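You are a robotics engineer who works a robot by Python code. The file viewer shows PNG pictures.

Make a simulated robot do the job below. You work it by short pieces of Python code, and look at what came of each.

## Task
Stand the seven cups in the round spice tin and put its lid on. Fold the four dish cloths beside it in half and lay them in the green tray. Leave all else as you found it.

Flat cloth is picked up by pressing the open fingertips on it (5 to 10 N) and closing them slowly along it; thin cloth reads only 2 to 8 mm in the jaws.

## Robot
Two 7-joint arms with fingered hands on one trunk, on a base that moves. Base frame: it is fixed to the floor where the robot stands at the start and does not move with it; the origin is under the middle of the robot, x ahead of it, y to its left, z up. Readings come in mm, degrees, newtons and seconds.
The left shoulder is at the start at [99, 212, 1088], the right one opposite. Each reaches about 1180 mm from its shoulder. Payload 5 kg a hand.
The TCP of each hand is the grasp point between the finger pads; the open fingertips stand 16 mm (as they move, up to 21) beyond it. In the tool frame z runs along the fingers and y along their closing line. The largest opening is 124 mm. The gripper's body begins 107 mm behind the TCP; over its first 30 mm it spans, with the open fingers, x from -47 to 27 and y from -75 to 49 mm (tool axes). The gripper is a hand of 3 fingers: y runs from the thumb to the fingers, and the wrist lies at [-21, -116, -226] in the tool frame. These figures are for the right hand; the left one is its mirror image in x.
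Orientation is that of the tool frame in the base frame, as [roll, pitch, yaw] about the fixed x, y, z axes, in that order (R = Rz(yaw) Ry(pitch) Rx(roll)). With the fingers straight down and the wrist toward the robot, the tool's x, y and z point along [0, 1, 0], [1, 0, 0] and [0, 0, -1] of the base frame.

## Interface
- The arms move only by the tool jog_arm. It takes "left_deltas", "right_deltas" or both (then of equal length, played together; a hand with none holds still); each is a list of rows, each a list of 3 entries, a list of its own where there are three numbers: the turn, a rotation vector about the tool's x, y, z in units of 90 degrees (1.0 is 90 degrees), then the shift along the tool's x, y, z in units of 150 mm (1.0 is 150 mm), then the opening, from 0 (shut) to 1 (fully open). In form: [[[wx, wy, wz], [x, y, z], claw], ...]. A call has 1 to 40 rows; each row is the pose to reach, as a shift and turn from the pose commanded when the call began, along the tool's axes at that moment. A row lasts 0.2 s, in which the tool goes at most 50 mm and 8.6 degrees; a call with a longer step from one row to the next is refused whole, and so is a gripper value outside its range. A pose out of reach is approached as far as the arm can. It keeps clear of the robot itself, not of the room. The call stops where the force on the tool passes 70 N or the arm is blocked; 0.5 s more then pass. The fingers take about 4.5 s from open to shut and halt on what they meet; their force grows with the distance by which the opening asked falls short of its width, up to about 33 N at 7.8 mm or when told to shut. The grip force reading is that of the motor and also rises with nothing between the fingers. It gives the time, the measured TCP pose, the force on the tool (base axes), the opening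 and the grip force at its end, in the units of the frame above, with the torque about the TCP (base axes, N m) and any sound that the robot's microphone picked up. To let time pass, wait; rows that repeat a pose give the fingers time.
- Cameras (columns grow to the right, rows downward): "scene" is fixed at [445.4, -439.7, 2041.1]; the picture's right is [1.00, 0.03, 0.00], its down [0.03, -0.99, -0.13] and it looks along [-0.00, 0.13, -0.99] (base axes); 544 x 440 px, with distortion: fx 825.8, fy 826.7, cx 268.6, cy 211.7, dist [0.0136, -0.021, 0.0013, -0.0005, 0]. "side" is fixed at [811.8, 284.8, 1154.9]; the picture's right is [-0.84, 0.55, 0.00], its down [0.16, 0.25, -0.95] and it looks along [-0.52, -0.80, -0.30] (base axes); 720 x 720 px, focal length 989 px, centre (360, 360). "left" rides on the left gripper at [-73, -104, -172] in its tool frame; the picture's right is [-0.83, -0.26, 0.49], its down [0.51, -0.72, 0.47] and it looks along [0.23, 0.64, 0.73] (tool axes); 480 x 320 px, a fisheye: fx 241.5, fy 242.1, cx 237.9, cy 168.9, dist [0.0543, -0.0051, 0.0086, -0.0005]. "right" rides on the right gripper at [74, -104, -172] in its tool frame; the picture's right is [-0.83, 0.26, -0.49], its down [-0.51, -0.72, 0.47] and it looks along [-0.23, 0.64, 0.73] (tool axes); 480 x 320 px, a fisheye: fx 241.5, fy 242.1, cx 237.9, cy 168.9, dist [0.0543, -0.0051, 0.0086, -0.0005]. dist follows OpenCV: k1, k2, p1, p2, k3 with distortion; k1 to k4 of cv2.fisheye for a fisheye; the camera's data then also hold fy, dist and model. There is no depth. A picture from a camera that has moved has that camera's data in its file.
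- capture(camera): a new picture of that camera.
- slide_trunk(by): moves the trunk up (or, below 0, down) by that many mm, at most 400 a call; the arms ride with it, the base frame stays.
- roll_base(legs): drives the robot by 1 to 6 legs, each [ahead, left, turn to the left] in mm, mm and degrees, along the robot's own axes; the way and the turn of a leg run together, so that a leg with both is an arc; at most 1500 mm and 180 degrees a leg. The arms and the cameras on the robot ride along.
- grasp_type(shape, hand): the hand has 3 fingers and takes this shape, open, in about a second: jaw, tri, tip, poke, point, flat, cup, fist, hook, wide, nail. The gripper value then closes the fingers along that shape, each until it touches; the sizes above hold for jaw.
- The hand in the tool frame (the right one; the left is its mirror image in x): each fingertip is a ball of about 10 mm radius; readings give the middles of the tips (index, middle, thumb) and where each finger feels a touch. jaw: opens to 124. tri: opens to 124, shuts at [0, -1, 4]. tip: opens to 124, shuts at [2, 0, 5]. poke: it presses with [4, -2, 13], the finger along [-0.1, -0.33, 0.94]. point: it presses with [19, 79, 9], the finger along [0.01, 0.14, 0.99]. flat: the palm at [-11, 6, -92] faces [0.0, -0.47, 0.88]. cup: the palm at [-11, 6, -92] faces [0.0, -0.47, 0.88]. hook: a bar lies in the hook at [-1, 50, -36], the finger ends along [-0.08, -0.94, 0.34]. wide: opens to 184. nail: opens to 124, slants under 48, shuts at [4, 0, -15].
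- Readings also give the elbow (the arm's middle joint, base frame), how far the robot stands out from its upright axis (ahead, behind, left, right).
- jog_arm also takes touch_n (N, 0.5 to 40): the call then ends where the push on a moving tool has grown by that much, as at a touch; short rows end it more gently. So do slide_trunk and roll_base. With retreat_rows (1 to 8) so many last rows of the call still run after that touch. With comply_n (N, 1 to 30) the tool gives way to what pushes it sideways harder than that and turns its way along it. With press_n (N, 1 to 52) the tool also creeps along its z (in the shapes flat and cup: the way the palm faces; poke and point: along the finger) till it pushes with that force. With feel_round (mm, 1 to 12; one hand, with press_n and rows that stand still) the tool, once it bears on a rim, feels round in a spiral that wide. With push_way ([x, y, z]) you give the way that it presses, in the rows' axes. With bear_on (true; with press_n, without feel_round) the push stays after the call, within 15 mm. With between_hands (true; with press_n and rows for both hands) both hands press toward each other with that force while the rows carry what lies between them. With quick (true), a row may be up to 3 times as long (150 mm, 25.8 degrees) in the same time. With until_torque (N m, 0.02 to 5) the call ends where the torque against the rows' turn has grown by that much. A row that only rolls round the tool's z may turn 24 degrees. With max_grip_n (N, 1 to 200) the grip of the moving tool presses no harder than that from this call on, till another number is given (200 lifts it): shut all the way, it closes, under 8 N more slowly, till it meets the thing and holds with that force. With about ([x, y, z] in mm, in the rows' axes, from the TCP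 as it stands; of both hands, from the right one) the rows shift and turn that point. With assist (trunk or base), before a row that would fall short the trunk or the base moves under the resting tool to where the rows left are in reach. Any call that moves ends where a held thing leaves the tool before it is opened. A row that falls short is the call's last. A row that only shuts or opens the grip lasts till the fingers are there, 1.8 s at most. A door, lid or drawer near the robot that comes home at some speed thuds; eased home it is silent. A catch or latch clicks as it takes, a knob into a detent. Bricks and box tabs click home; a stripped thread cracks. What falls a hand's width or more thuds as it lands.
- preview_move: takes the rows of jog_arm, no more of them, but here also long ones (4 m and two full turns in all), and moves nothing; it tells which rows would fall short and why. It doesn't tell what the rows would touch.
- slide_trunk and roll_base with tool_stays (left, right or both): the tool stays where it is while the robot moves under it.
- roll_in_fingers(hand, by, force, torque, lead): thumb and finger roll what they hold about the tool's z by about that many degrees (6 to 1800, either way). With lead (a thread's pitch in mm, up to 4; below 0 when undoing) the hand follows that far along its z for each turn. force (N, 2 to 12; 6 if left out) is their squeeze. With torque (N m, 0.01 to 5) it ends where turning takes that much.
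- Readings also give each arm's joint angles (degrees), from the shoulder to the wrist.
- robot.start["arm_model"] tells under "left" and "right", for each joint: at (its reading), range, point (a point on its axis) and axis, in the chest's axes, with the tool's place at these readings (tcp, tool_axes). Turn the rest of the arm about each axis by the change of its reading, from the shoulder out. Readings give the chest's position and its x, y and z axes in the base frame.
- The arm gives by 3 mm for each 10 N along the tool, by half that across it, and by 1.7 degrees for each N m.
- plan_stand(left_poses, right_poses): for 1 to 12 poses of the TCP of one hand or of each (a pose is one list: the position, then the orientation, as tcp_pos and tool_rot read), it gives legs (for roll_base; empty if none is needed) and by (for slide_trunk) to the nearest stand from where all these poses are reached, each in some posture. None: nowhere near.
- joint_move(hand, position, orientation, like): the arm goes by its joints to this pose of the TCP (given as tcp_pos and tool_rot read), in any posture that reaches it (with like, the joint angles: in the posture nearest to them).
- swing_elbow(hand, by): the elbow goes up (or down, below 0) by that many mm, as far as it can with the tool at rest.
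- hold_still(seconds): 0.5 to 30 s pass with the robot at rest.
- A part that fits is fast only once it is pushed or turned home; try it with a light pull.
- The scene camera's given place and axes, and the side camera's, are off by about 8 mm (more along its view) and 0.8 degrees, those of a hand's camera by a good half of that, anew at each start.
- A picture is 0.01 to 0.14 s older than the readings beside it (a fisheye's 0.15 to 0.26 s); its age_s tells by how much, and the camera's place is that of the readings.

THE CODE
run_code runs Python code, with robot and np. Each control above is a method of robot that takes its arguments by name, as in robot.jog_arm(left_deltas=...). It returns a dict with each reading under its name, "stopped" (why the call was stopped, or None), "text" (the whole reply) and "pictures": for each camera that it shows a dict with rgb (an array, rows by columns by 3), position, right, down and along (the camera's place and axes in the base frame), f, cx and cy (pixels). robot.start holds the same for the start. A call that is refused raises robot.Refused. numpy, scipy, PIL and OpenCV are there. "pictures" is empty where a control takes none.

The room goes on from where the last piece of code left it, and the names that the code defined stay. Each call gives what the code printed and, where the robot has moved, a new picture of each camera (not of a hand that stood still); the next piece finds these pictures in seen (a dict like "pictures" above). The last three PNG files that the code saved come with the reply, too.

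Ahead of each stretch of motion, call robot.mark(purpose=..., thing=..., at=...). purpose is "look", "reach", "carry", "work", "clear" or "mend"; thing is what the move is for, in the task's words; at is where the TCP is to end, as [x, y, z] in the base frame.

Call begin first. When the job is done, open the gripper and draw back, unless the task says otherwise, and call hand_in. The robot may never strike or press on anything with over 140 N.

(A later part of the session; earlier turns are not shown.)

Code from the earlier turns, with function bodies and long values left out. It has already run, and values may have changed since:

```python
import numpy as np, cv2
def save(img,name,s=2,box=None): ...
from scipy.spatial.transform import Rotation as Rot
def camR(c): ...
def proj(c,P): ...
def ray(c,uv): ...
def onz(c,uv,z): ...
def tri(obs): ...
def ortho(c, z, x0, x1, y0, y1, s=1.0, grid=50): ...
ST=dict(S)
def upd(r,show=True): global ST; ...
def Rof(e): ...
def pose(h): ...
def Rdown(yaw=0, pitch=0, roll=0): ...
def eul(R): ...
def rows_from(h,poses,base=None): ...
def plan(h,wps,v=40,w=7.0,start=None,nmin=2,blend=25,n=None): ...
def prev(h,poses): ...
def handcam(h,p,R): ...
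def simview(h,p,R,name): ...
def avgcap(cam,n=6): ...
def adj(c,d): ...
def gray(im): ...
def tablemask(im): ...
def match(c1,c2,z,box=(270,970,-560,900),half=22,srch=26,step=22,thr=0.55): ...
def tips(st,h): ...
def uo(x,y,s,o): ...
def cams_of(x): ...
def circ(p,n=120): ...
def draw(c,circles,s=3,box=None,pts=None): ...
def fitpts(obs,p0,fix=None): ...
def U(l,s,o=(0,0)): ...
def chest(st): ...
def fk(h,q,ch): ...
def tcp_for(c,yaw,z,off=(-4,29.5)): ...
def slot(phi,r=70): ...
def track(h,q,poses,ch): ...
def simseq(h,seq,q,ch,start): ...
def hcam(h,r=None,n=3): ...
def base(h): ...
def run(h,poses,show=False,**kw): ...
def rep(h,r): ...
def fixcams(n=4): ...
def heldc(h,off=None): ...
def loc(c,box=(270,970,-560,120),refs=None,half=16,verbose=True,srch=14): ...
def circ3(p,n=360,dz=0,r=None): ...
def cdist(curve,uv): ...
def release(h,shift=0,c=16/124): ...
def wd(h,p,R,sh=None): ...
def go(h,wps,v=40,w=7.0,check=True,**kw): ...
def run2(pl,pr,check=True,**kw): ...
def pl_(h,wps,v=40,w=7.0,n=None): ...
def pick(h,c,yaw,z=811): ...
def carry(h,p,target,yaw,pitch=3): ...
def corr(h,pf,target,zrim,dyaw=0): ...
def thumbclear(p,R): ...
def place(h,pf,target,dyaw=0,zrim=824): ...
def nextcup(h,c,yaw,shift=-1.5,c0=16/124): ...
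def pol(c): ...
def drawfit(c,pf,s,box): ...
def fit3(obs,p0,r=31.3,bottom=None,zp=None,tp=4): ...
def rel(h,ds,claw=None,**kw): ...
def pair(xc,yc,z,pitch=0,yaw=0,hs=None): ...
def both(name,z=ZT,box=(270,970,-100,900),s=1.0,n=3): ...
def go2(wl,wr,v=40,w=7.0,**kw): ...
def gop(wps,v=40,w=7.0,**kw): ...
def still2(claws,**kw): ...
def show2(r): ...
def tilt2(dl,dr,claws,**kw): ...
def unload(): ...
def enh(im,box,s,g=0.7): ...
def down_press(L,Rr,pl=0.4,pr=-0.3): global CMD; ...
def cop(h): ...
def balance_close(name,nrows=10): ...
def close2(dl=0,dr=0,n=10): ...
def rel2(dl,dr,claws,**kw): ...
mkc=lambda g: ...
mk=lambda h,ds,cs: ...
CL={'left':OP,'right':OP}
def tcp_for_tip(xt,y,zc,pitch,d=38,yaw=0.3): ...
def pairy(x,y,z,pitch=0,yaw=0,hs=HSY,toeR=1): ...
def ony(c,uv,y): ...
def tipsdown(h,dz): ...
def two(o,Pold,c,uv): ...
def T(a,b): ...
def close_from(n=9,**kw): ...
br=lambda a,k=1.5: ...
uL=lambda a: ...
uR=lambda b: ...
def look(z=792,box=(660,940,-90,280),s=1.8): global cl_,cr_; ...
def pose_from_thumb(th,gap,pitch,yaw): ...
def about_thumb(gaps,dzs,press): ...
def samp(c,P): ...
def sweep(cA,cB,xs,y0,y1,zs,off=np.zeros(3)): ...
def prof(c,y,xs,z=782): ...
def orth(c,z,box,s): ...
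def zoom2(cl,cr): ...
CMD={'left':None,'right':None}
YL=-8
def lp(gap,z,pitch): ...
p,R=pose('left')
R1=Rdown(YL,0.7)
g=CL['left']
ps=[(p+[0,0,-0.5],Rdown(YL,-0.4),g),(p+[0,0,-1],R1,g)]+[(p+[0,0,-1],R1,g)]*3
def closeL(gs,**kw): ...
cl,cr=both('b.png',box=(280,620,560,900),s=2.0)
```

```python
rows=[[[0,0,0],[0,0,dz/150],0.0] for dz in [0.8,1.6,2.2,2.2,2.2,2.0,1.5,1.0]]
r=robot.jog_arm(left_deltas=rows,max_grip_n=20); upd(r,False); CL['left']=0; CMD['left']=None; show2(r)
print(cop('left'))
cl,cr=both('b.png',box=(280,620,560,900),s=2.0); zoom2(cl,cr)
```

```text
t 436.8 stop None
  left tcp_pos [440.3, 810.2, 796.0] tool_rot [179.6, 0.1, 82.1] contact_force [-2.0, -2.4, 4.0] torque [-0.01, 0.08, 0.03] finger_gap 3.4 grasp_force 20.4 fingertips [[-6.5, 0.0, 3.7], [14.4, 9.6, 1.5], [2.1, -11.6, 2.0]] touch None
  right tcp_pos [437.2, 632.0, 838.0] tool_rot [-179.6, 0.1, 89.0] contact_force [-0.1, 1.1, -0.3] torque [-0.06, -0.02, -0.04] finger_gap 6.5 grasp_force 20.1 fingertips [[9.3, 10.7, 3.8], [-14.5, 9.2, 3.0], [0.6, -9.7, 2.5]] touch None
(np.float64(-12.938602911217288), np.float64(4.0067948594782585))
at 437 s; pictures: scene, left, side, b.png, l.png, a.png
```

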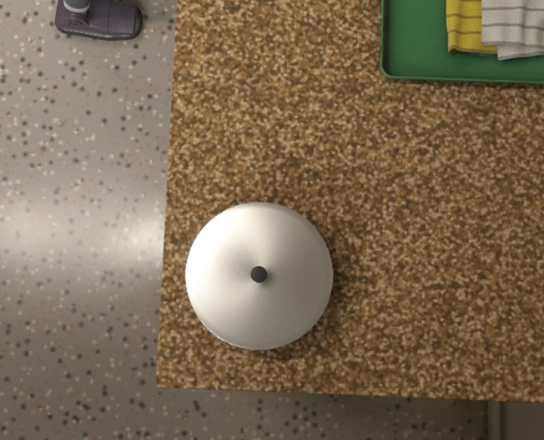

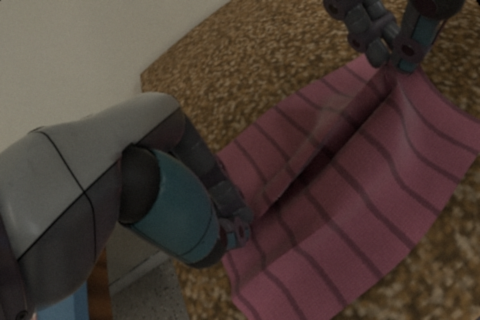

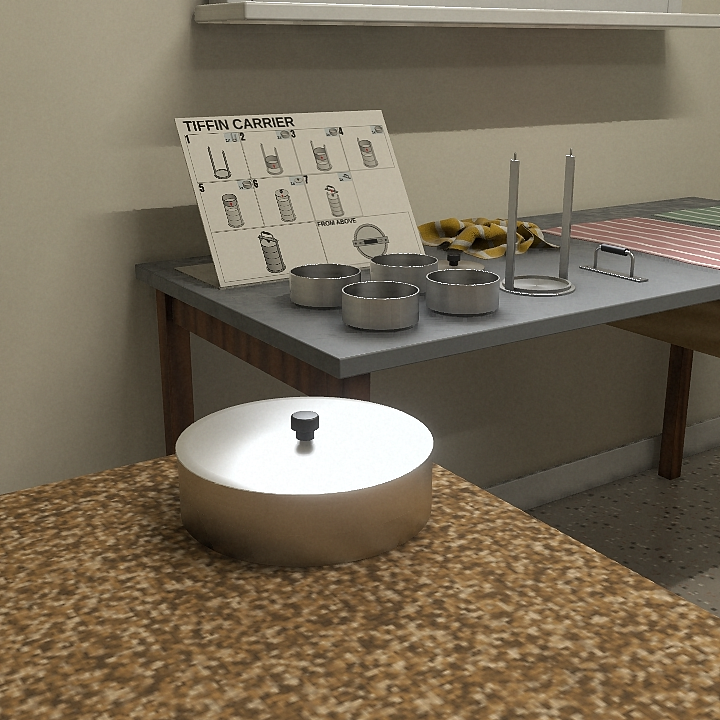

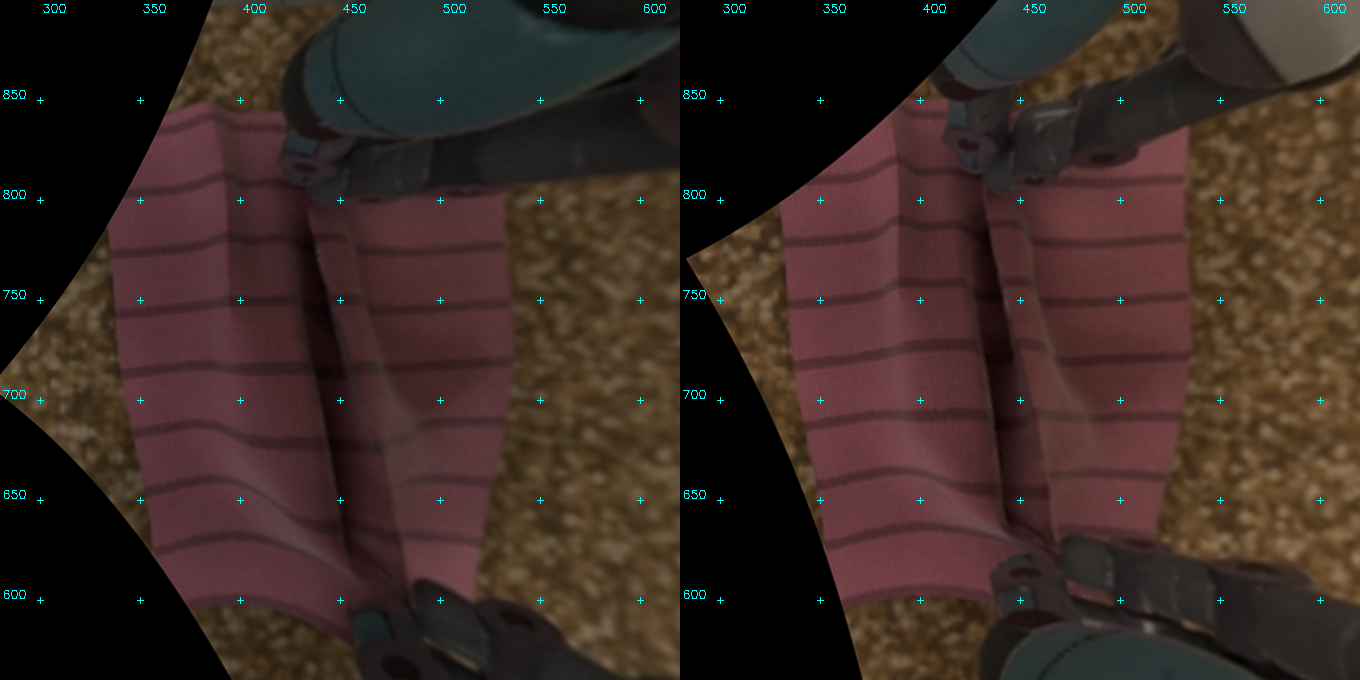

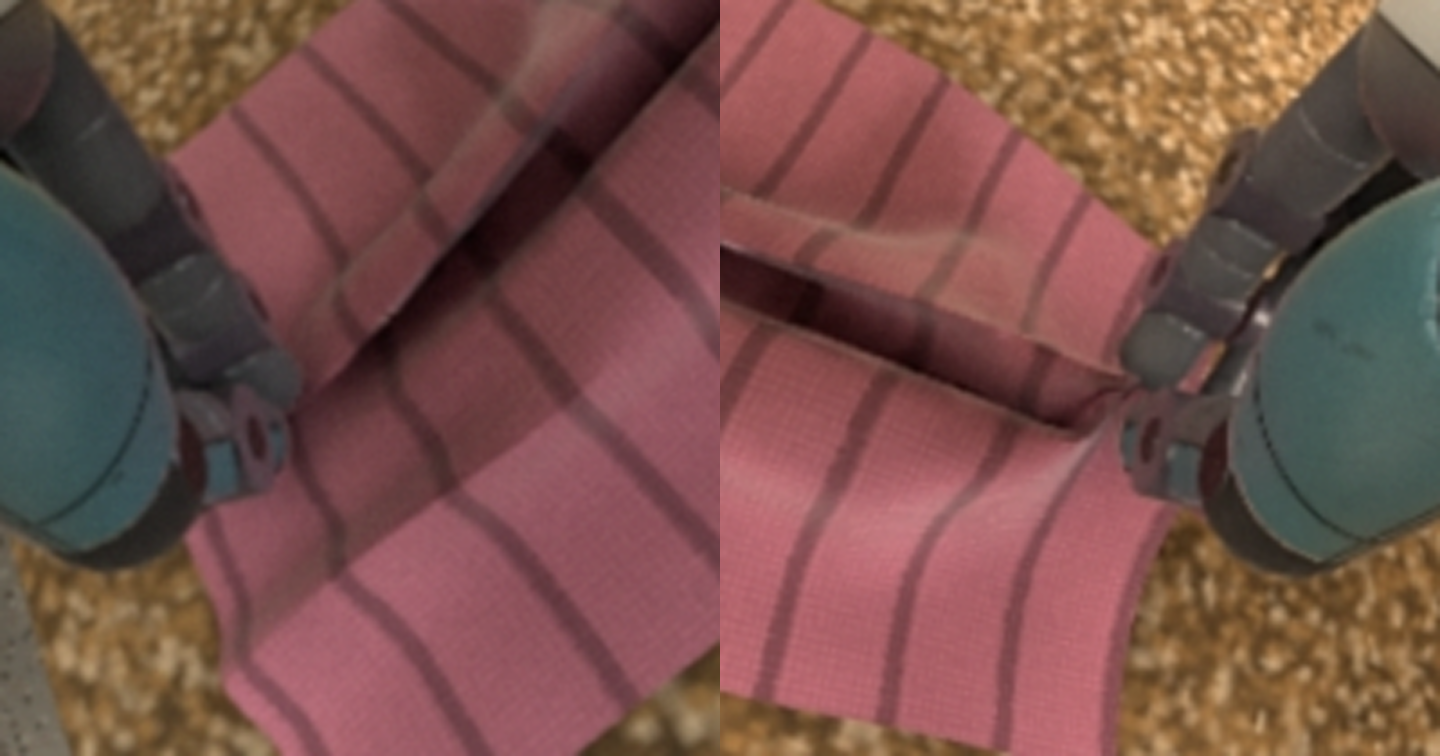

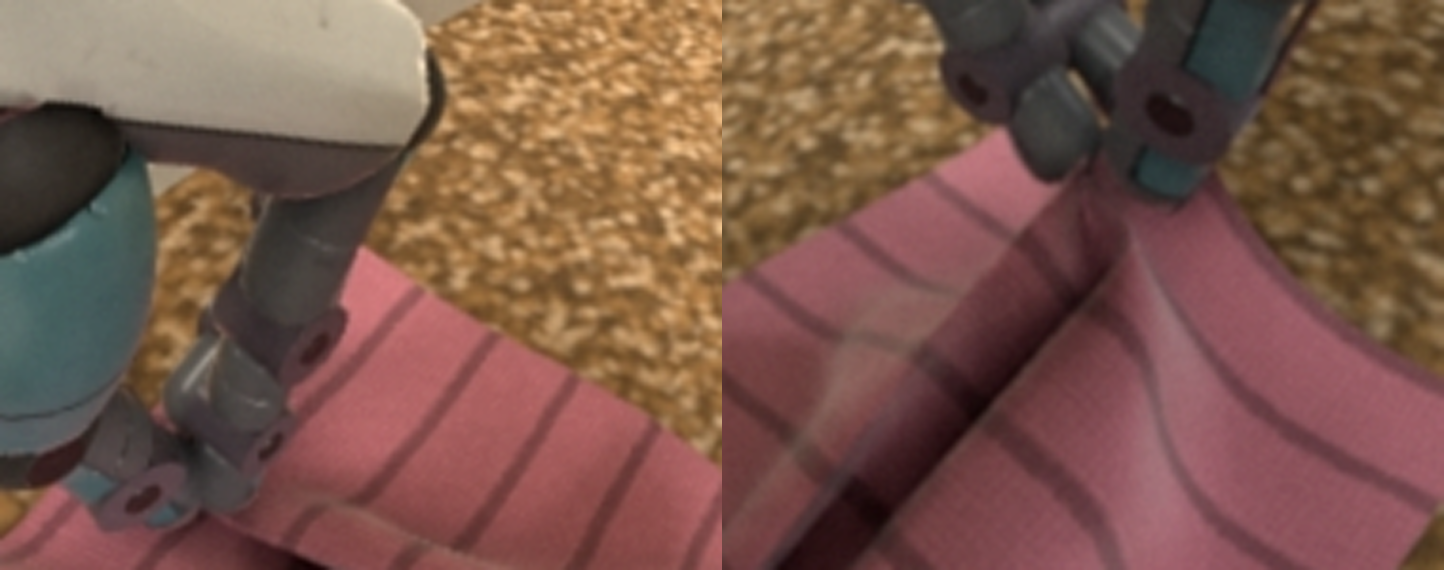

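```python
p,R=pose('left'); CMD['left']=None
robot.mark(purpose='carry',thing='pink dish cloth',at=[440,811,838])
ps=[(p+[0,0,z],R,0) for z in [2,6,12,19,26,33,38,41,42]]
r=run('left',ps)
cl,cr=both('b.png',box=(280,620,560,900),s=2.0); zoom2(cl,cr)
```

```text
left t 438.2 stop stopped in row 5 (left hand): the held thing left the tool; the commanded pose is now the measured one pos [439.9, 811.7, 818.8] rot [179.5, -0.1, 82.2] F [0.1, 0.0, 0.0] gap 1.8 grip 19.8 tips [[-6.1, 0.9, 4.0], [15.3, 8.8, 1.3], [3.1, -10.6, 1.2]] elbow [49.1, 1080.2, 1301.0]
    stopped in row 5 (left hand) : the held thing left the tool; the commanded pose is now the measured one
at 438 s; pictures: scene, left, side, b.png, l.png, a.png
```

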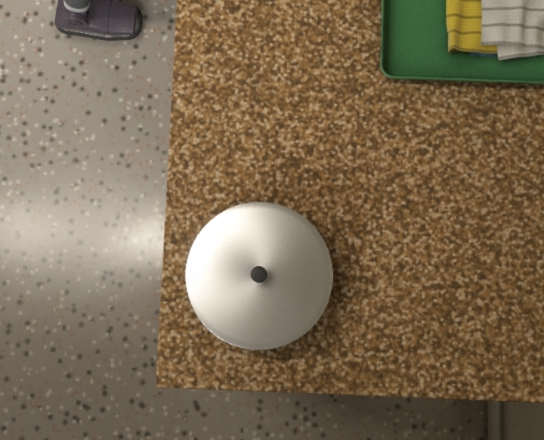

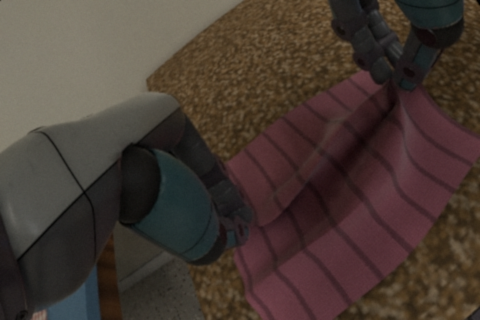

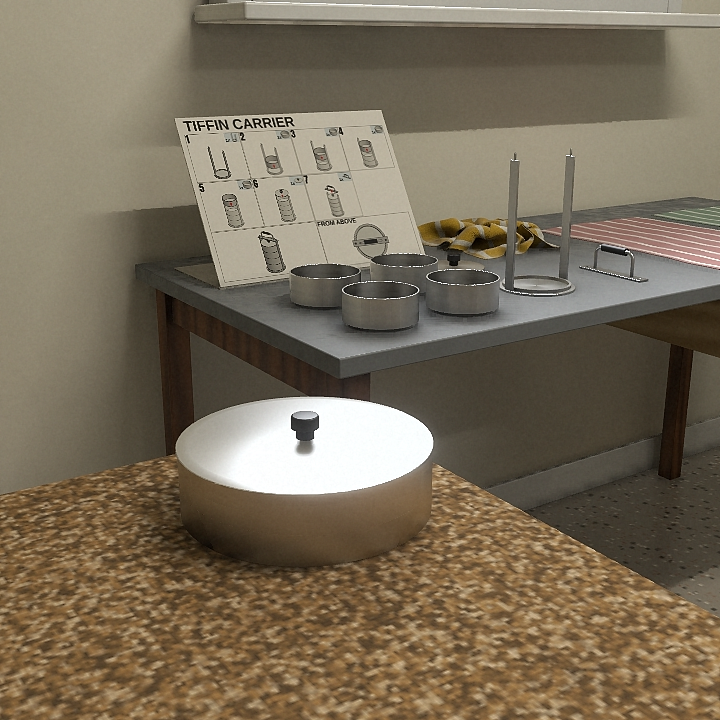

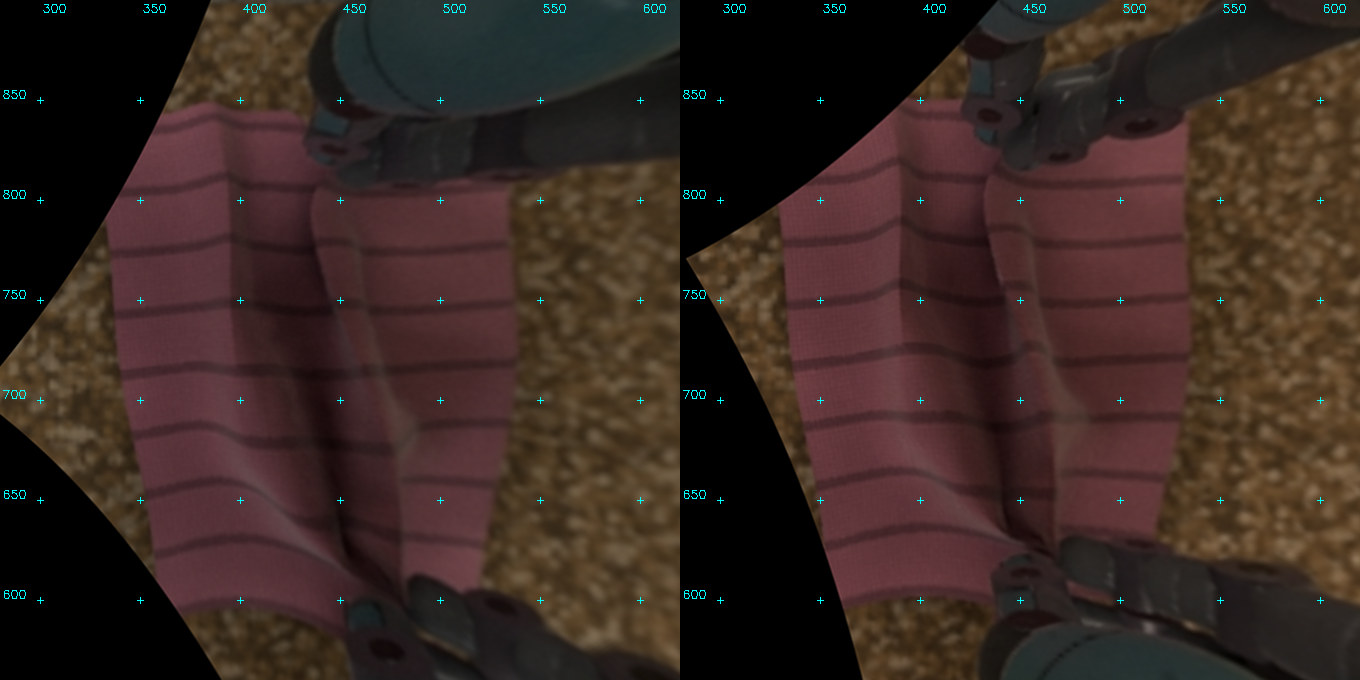

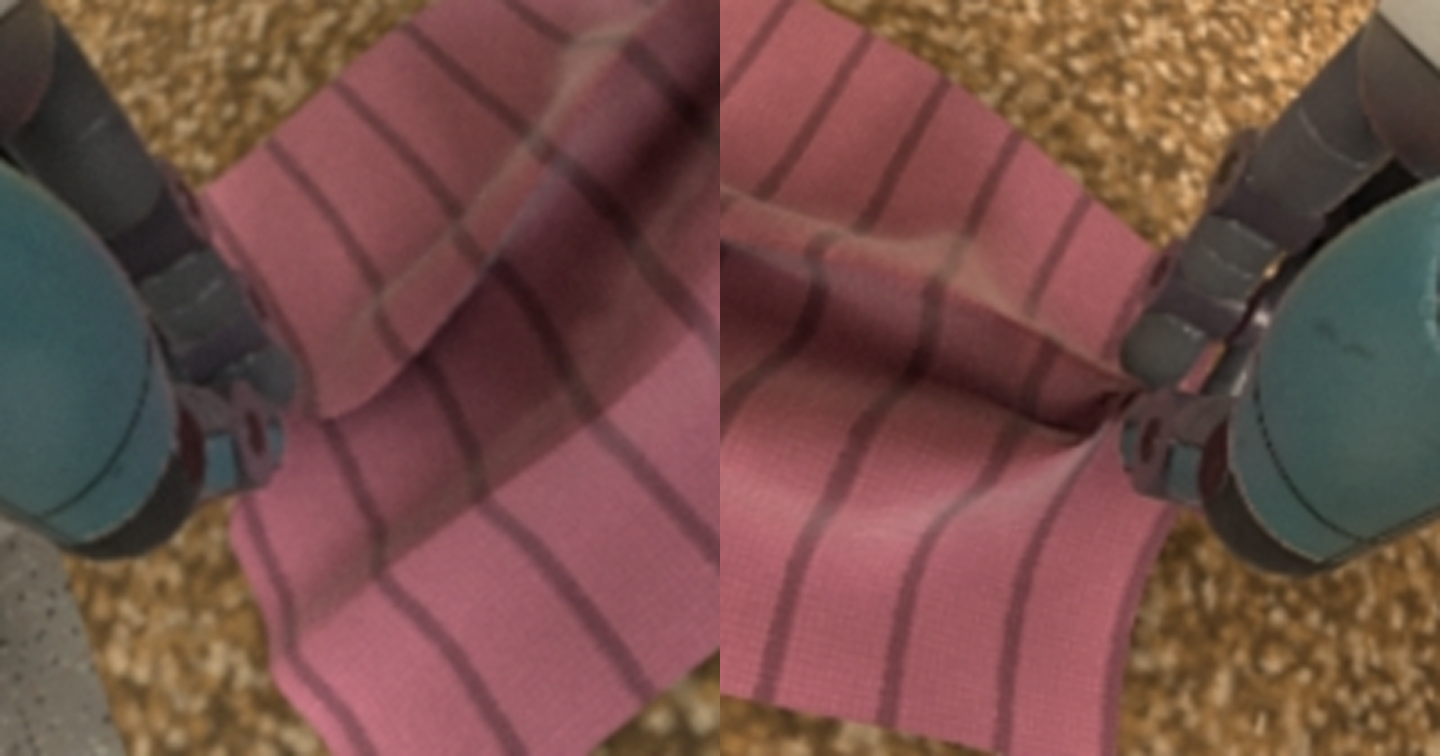

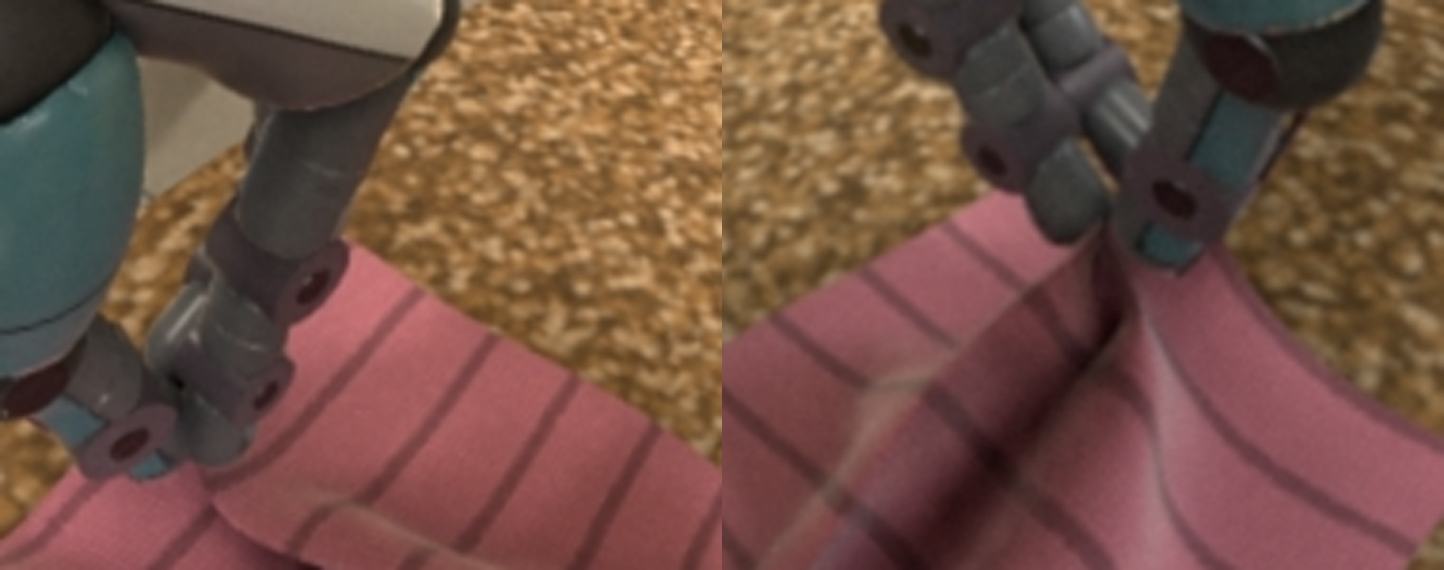

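```python
CMD['left']=None
robot.mark(purpose='mend',thing='pink dish cloth',at=[480,722,822])
pL,RL=pose('left'); pR,RR=base('right'); g34=34/124
wl=[(pL+[0,0,4],RL,12/124,3),(np.array([486,812,822.]),Rdown(-6,-10),g34,10)]
wr=[(pR+[0,0,-12],RR,24/124,3),(np.array([470,634,824.]),Rdown(2,-10),g34,8)]
pl=[(pL+[0,0,1*i],RL,c/124) for i,c in enumerate([4,9,14,19,24])]+pl_('left',[],40,7) if False else None
def lin(p0,R0,c0,p1,R1,c1,n):
    from scipy.spatial.transform import Slerp
    sl=Slerp([0,1],Rot.concatenate([R0,R1])); out=[]
    for i in range(1,n+1):
        t=i/n; s=t*t*(3-2*t)*0.5+t*0.5
        out.append((np.array(p0)+(np.array(p1)-np.array(p0))*s,sl(s),c0+(c1-c0)*t))
    return out
pl=lin(pL,RL,0,np.array([486,812,822.]),Rdown(-6,-10),g34,10)
pr=lin(pR,RR,6/124,pR+[0,0,-10],RR,28/124,5)+lin(pR+[0,0,-10],RR,28/124,np.array([470,634,826.]),Rdown(2,-10),g34,5)
r=run2(pl,pr)
cl,cr=both('b.png',box=(280,620,560,900),s=2.0)
```

```text
left t 440.8 stop None pos [485.9, 811.9, 821.4] rot [-170.1, 0.0, 83.8] F [-0.1, -0.2, 0.2] gap 30.9 grip 0.1 tips [[-7.8, 25.8, 5.1], [15.8, 27.4, 5.4], [0.3, -27.4, 3.9]] elbow [104.1, 1070.9, 1282.0]
right pos [470.6, 633.7, 826.7] rot [-170.1, 0.2, 91.8] F [-0.2, -0.1, 0.6] gap 33.0 grip 0.1 tips [[8.2, 26.1, 5.5], [-16.1, 27.4, 4.4], [-0.2, -28.3, 2.4]] elbow [296.1, 196.9, 946.0]
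at 441 s; pictures: scene, right, left, side, b.png
```

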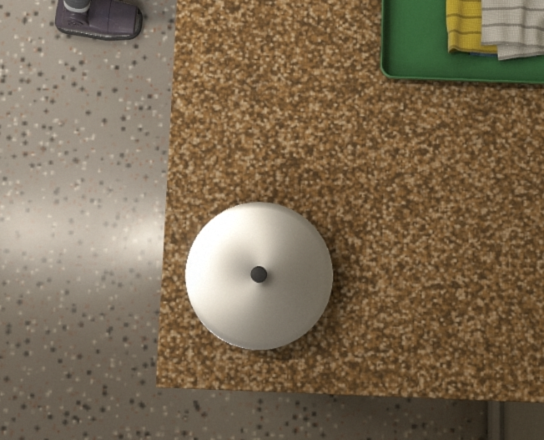

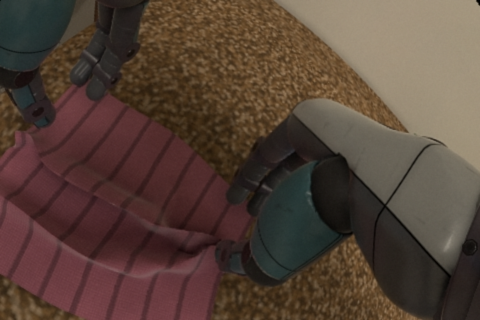

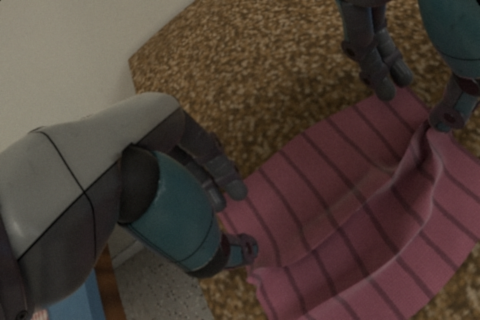

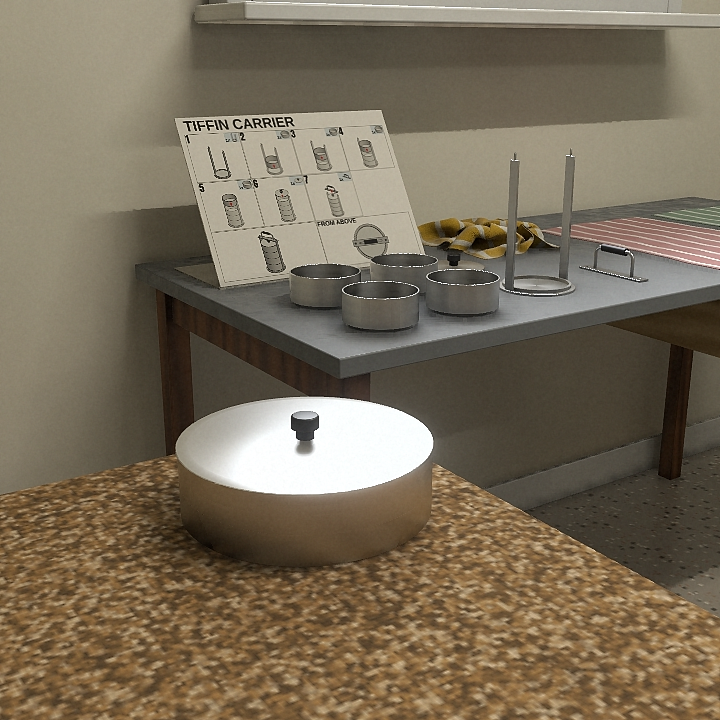

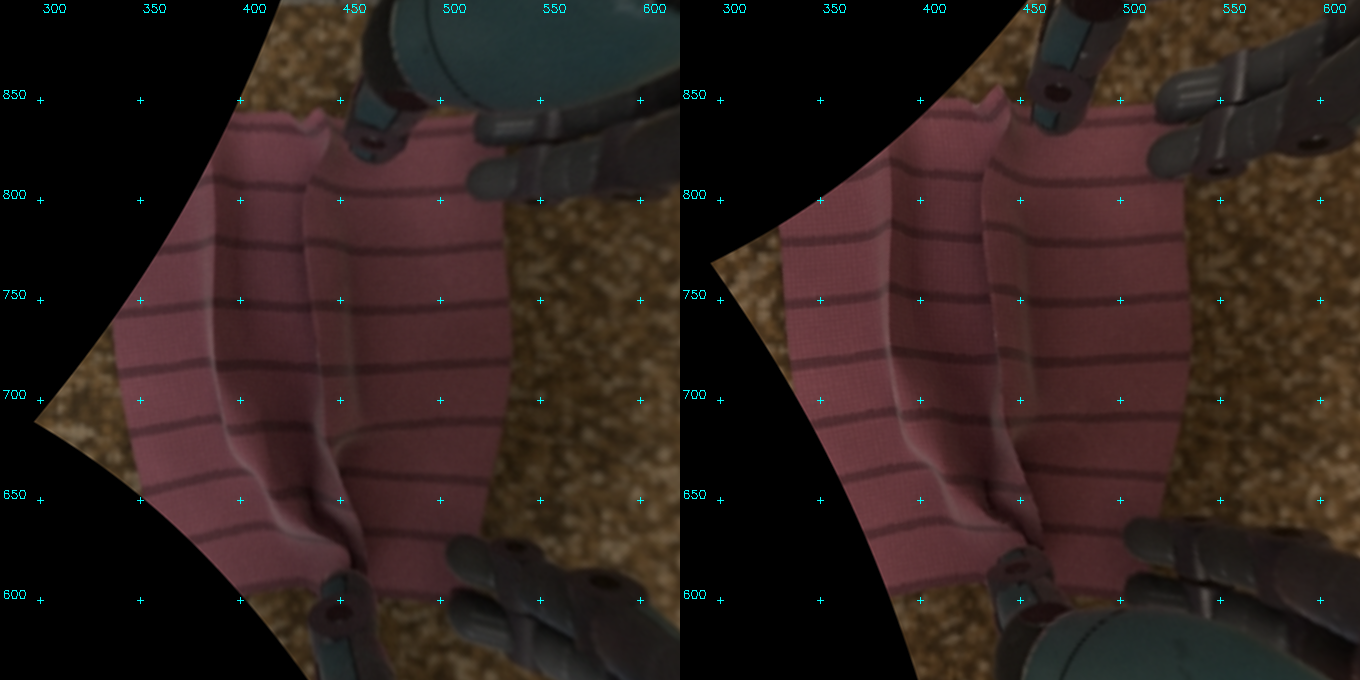

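```python
robot.mark(purpose='mend',thing='pink dish cloth',at=[570,722,808])
aL=tcp_for_tip(512,810,796.5,-22,d=27,yaw=-5); aR=tcp_for_tip(502,634,799,-22,d=27,yaw=3)
r=go2([(aL[0],aL[1],g34)],[(aR[0],aR[1],g34)],v=8,w=4)
r=still2([g34]*3,press_n=3.5)
cl,cr=both('b.png',box=(280,620,560,900),s=2.0)
```

```text
left t 442.4 stop None pos [488.8, 811.7, 810.5] rot [-158.1, 0.3, 84.9] F [0.0, 0.0, 0.3] gap 31.0 grip 0.1 tips [[-7.8, 25.8, 5.1], [15.8, 27.4, 5.4], [0.3, -27.4, 3.9]] elbow [146.1, 1059.1, 1270.1]
right pos [478.9, 632.9, 813.4] rot [-158.1, 0.1, 92.9] F [-0.3, -0.1, 0.6] gap 33.0 grip 0.0 tips [[8.2, 26.1, 5.5], [-16.1, 27.4, 4.4], [-0.2, -28.3, 2.4]] elbow [301.0, 213.0, 951.0]
t 443.4 stop None
  left tcp_pos [487.8, 811.6, 807.4] tool_rot [-158.1, 0.3, 84.9] contact_force [0.0, -0.2, 0.5] torque [0.01, 0.01, 0.0] finger_gap 31.0 grasp_force 0.1 fingertips [[-7.8, 25.8, 5.1], [15.8, 27.4, 5.4], [0.3, -27.4, 3.9]] touch None
  right tcp_pos [477.5, 632.9, 810.6] tool_rot [-158.2, 0.1, 92.9] contact_force [-0.2, 0.0, 1.0] torque [-0.03, -0.03, -0.01] finger_gap 33.0 grasp_force 0.0 fingertips [[8.2, 26.1, 5.5], [-16.1, 27.4, 4.4], [-0.2, -28.3, 2.4]] touch None
at 443 s; pictures: scene, right, left, side, b.png
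```

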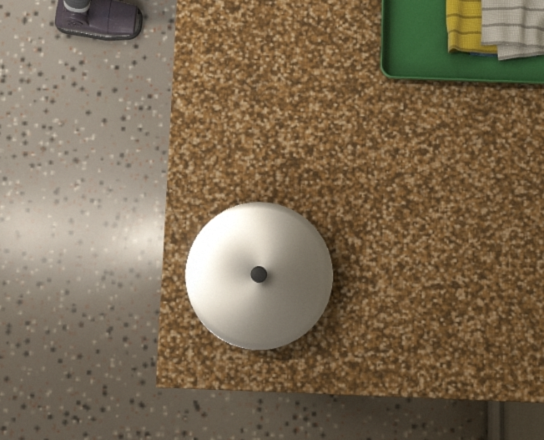

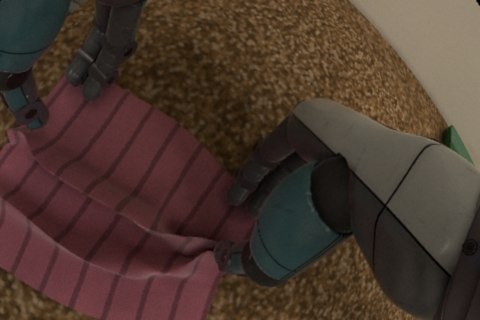

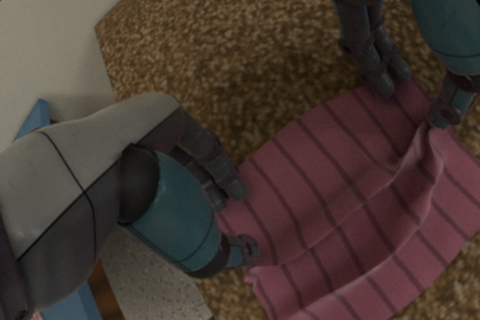

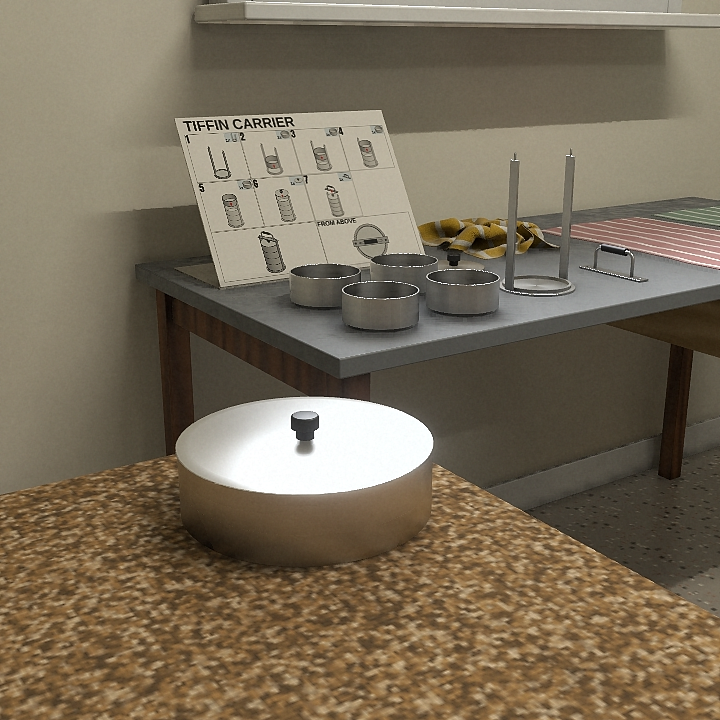

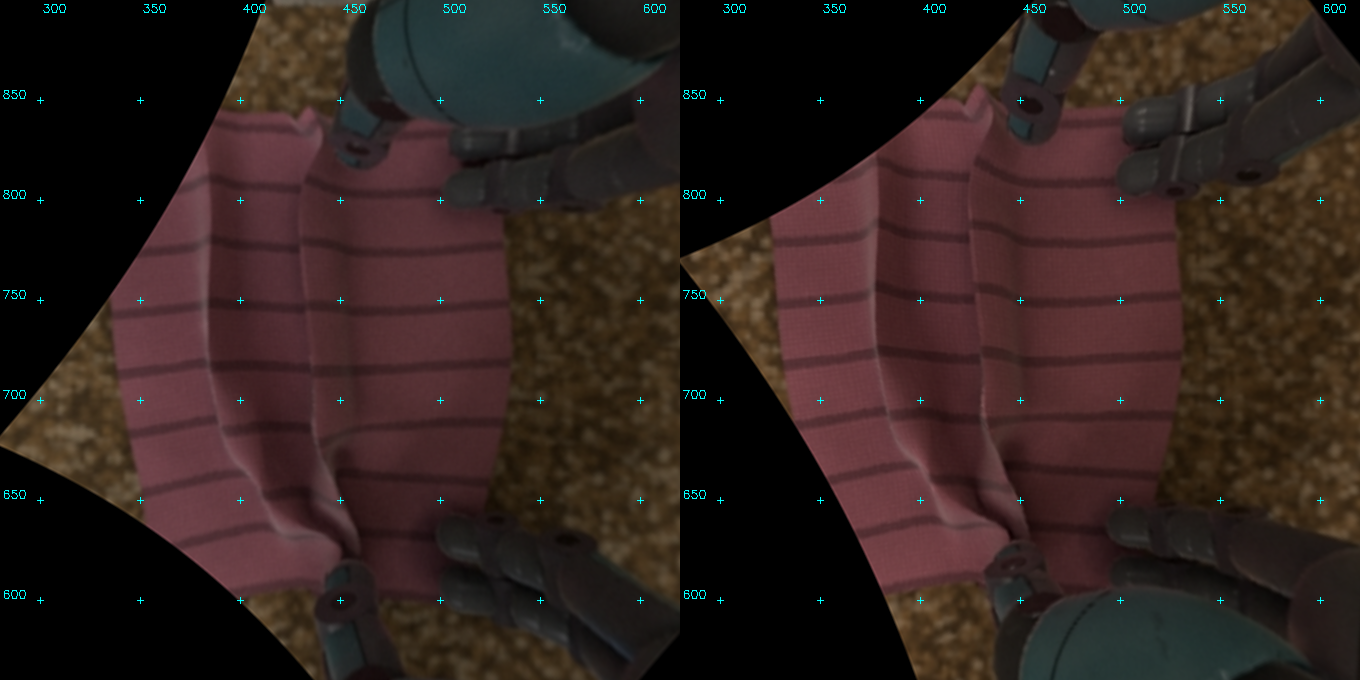

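```python
pL,RL=pose('left'); pR,RR=pose('right')
pl=[(pL,RL,g34)]*2+lin(pL,RL,g34,pL+[72,0,0],RL,g34,12)
pr=[(pR,RR,g34)]*2+lin(pR,RR,g34,pR+[94,-2,0],RR,g34,12)
r=run2(pl,pr,press_n=3.5)
cl,cr=both('b.png',box=(300,640,560,900),s=2.0)
```

```text
left t 446.7 stop None pos [552.1, 812.2, 806.9] rot [-158.3, 0.2, 84.9] F [-9.2, 0.0, 14.5] gap 33.8 grip 0.1 tips [[-9.3, 27.3, 5.0], [16.7, 28.3, 5.4], [-0.2, -28.6, 3.9]] elbow [191.9, 1039.9, 1252.1]
    right_touch : [[14.2, 25.6, 15.2], None, None]
right pos [561.4, 632.2, 807.3] rot [-158.3, -0.3, 93.3] F [-11.5, 0.3, 17.0] gap 33.1 grip 0.0 tips [[7.4, 25.4, 6.2], [-15.0, 26.6, 4.9], [-0.7, -28.1, 2.6]] elbow [330.0, 229.0, 977.0]
at 447 s; pictures: scene, right, left, side, b.png
```

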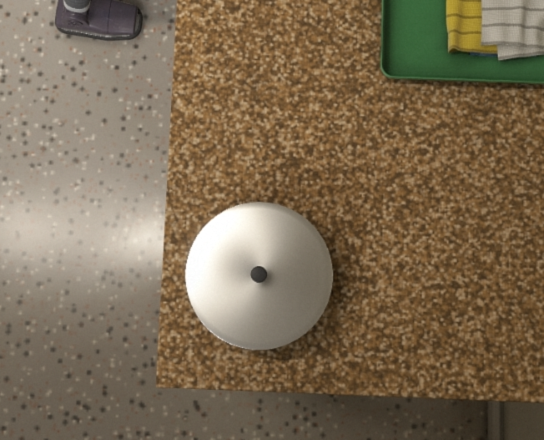

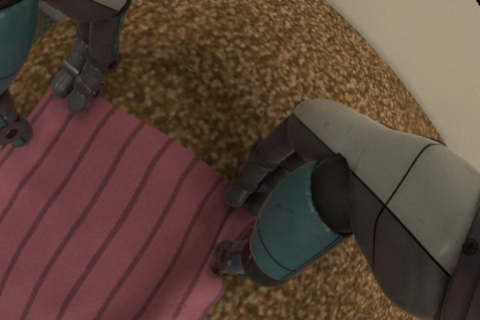

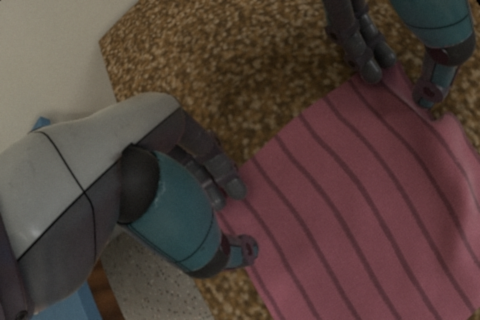

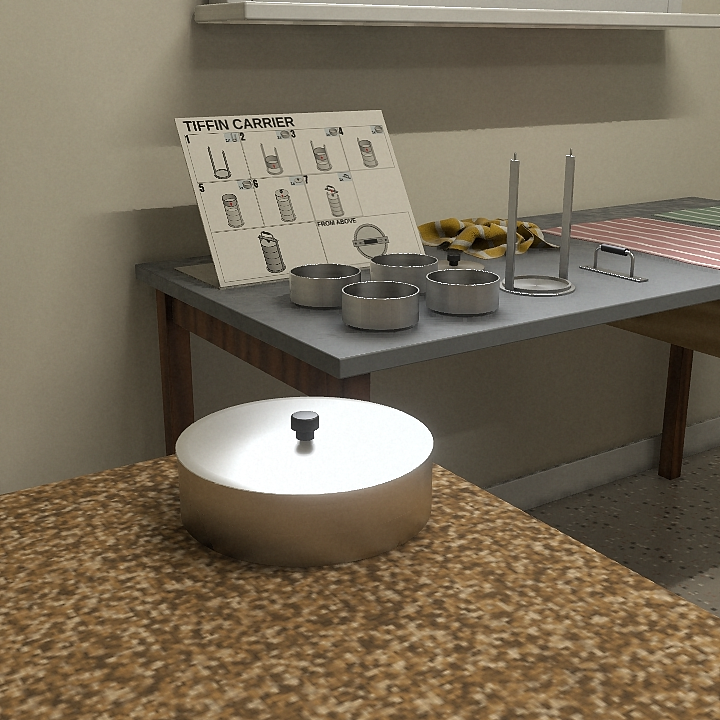

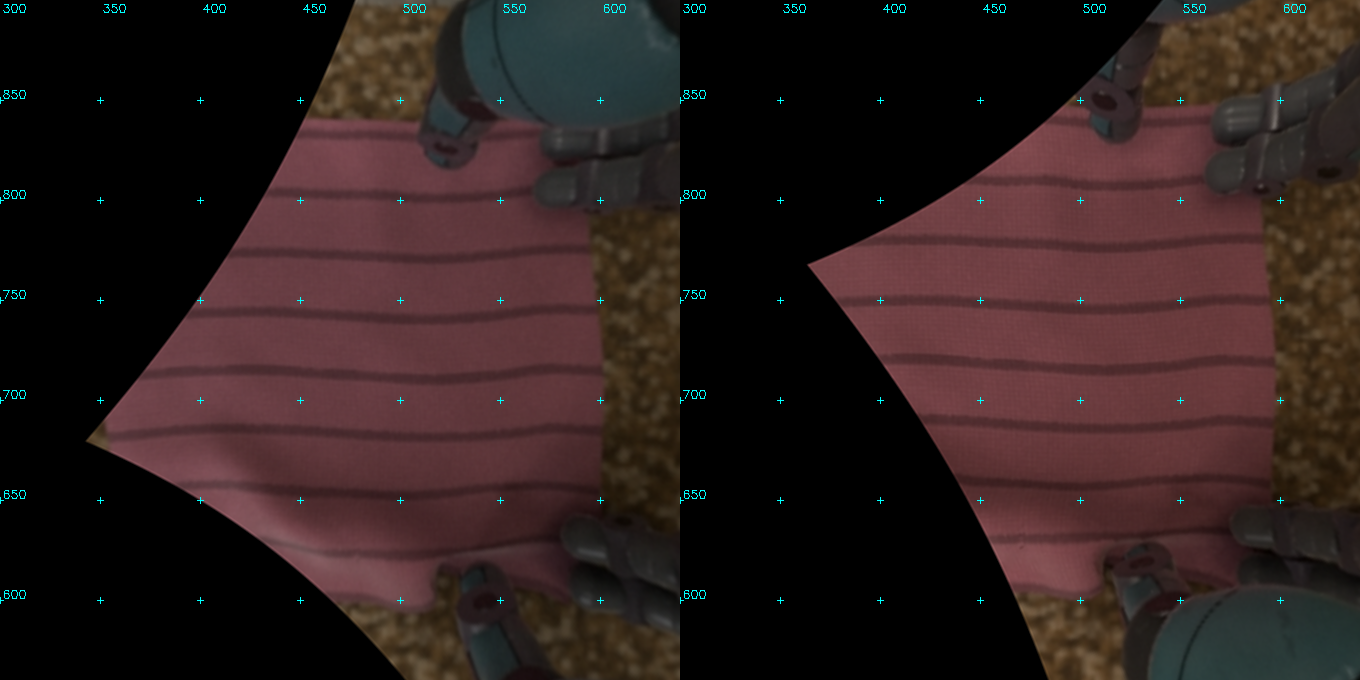

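```python
CMD={'left':None,'right':None}
pL,RL=pose('left'); pR,RR=pose('right')
robot.mark(purpose='reach',thing='pink dish cloth',at=[472,722,800])
r=go2([(pL+[0,0,14],RL,g34,8),(np.array([470,812,855.]),Rdown(-2,0.4),g34,25)],[(pR+[0,0,14],RR,g34,8),(np.array([474,630,855.]),Rdown(5,-0.5),g34,25)],v=25)
cl,cr=both('b.png',box=(300,640,560,900),s=2.0); zoom2(cl,cr)
```

```text
left t 449.0 stop None pos [475.9, 812.2, 850.4] rot [179.8, -0.3, 87.8] F [0.2, -0.1, 0.1] gap 32.5 grip 0.1 tips [[-9.3, 27.3, 5.0], [16.4, 26.5, 5.2], [-0.2, -28.6, 3.9]] elbow [62.2, 1078.9, 1297.2]
right pos [481.1, 628.7, 848.9] rot [-179.3, 0.3, 94.6] F [0.2, 0.4, 0.2] gap 33.4 grip 0.0 tips [[8.3, 25.9, 5.2], [-16.5, 27.0, 4.6], [0.6, -28.6, 3.7]] elbow [316.0, 175.2, 961.9]
at 449 s; pictures: scene, right, left, side, b.png, l.png, a.png
```

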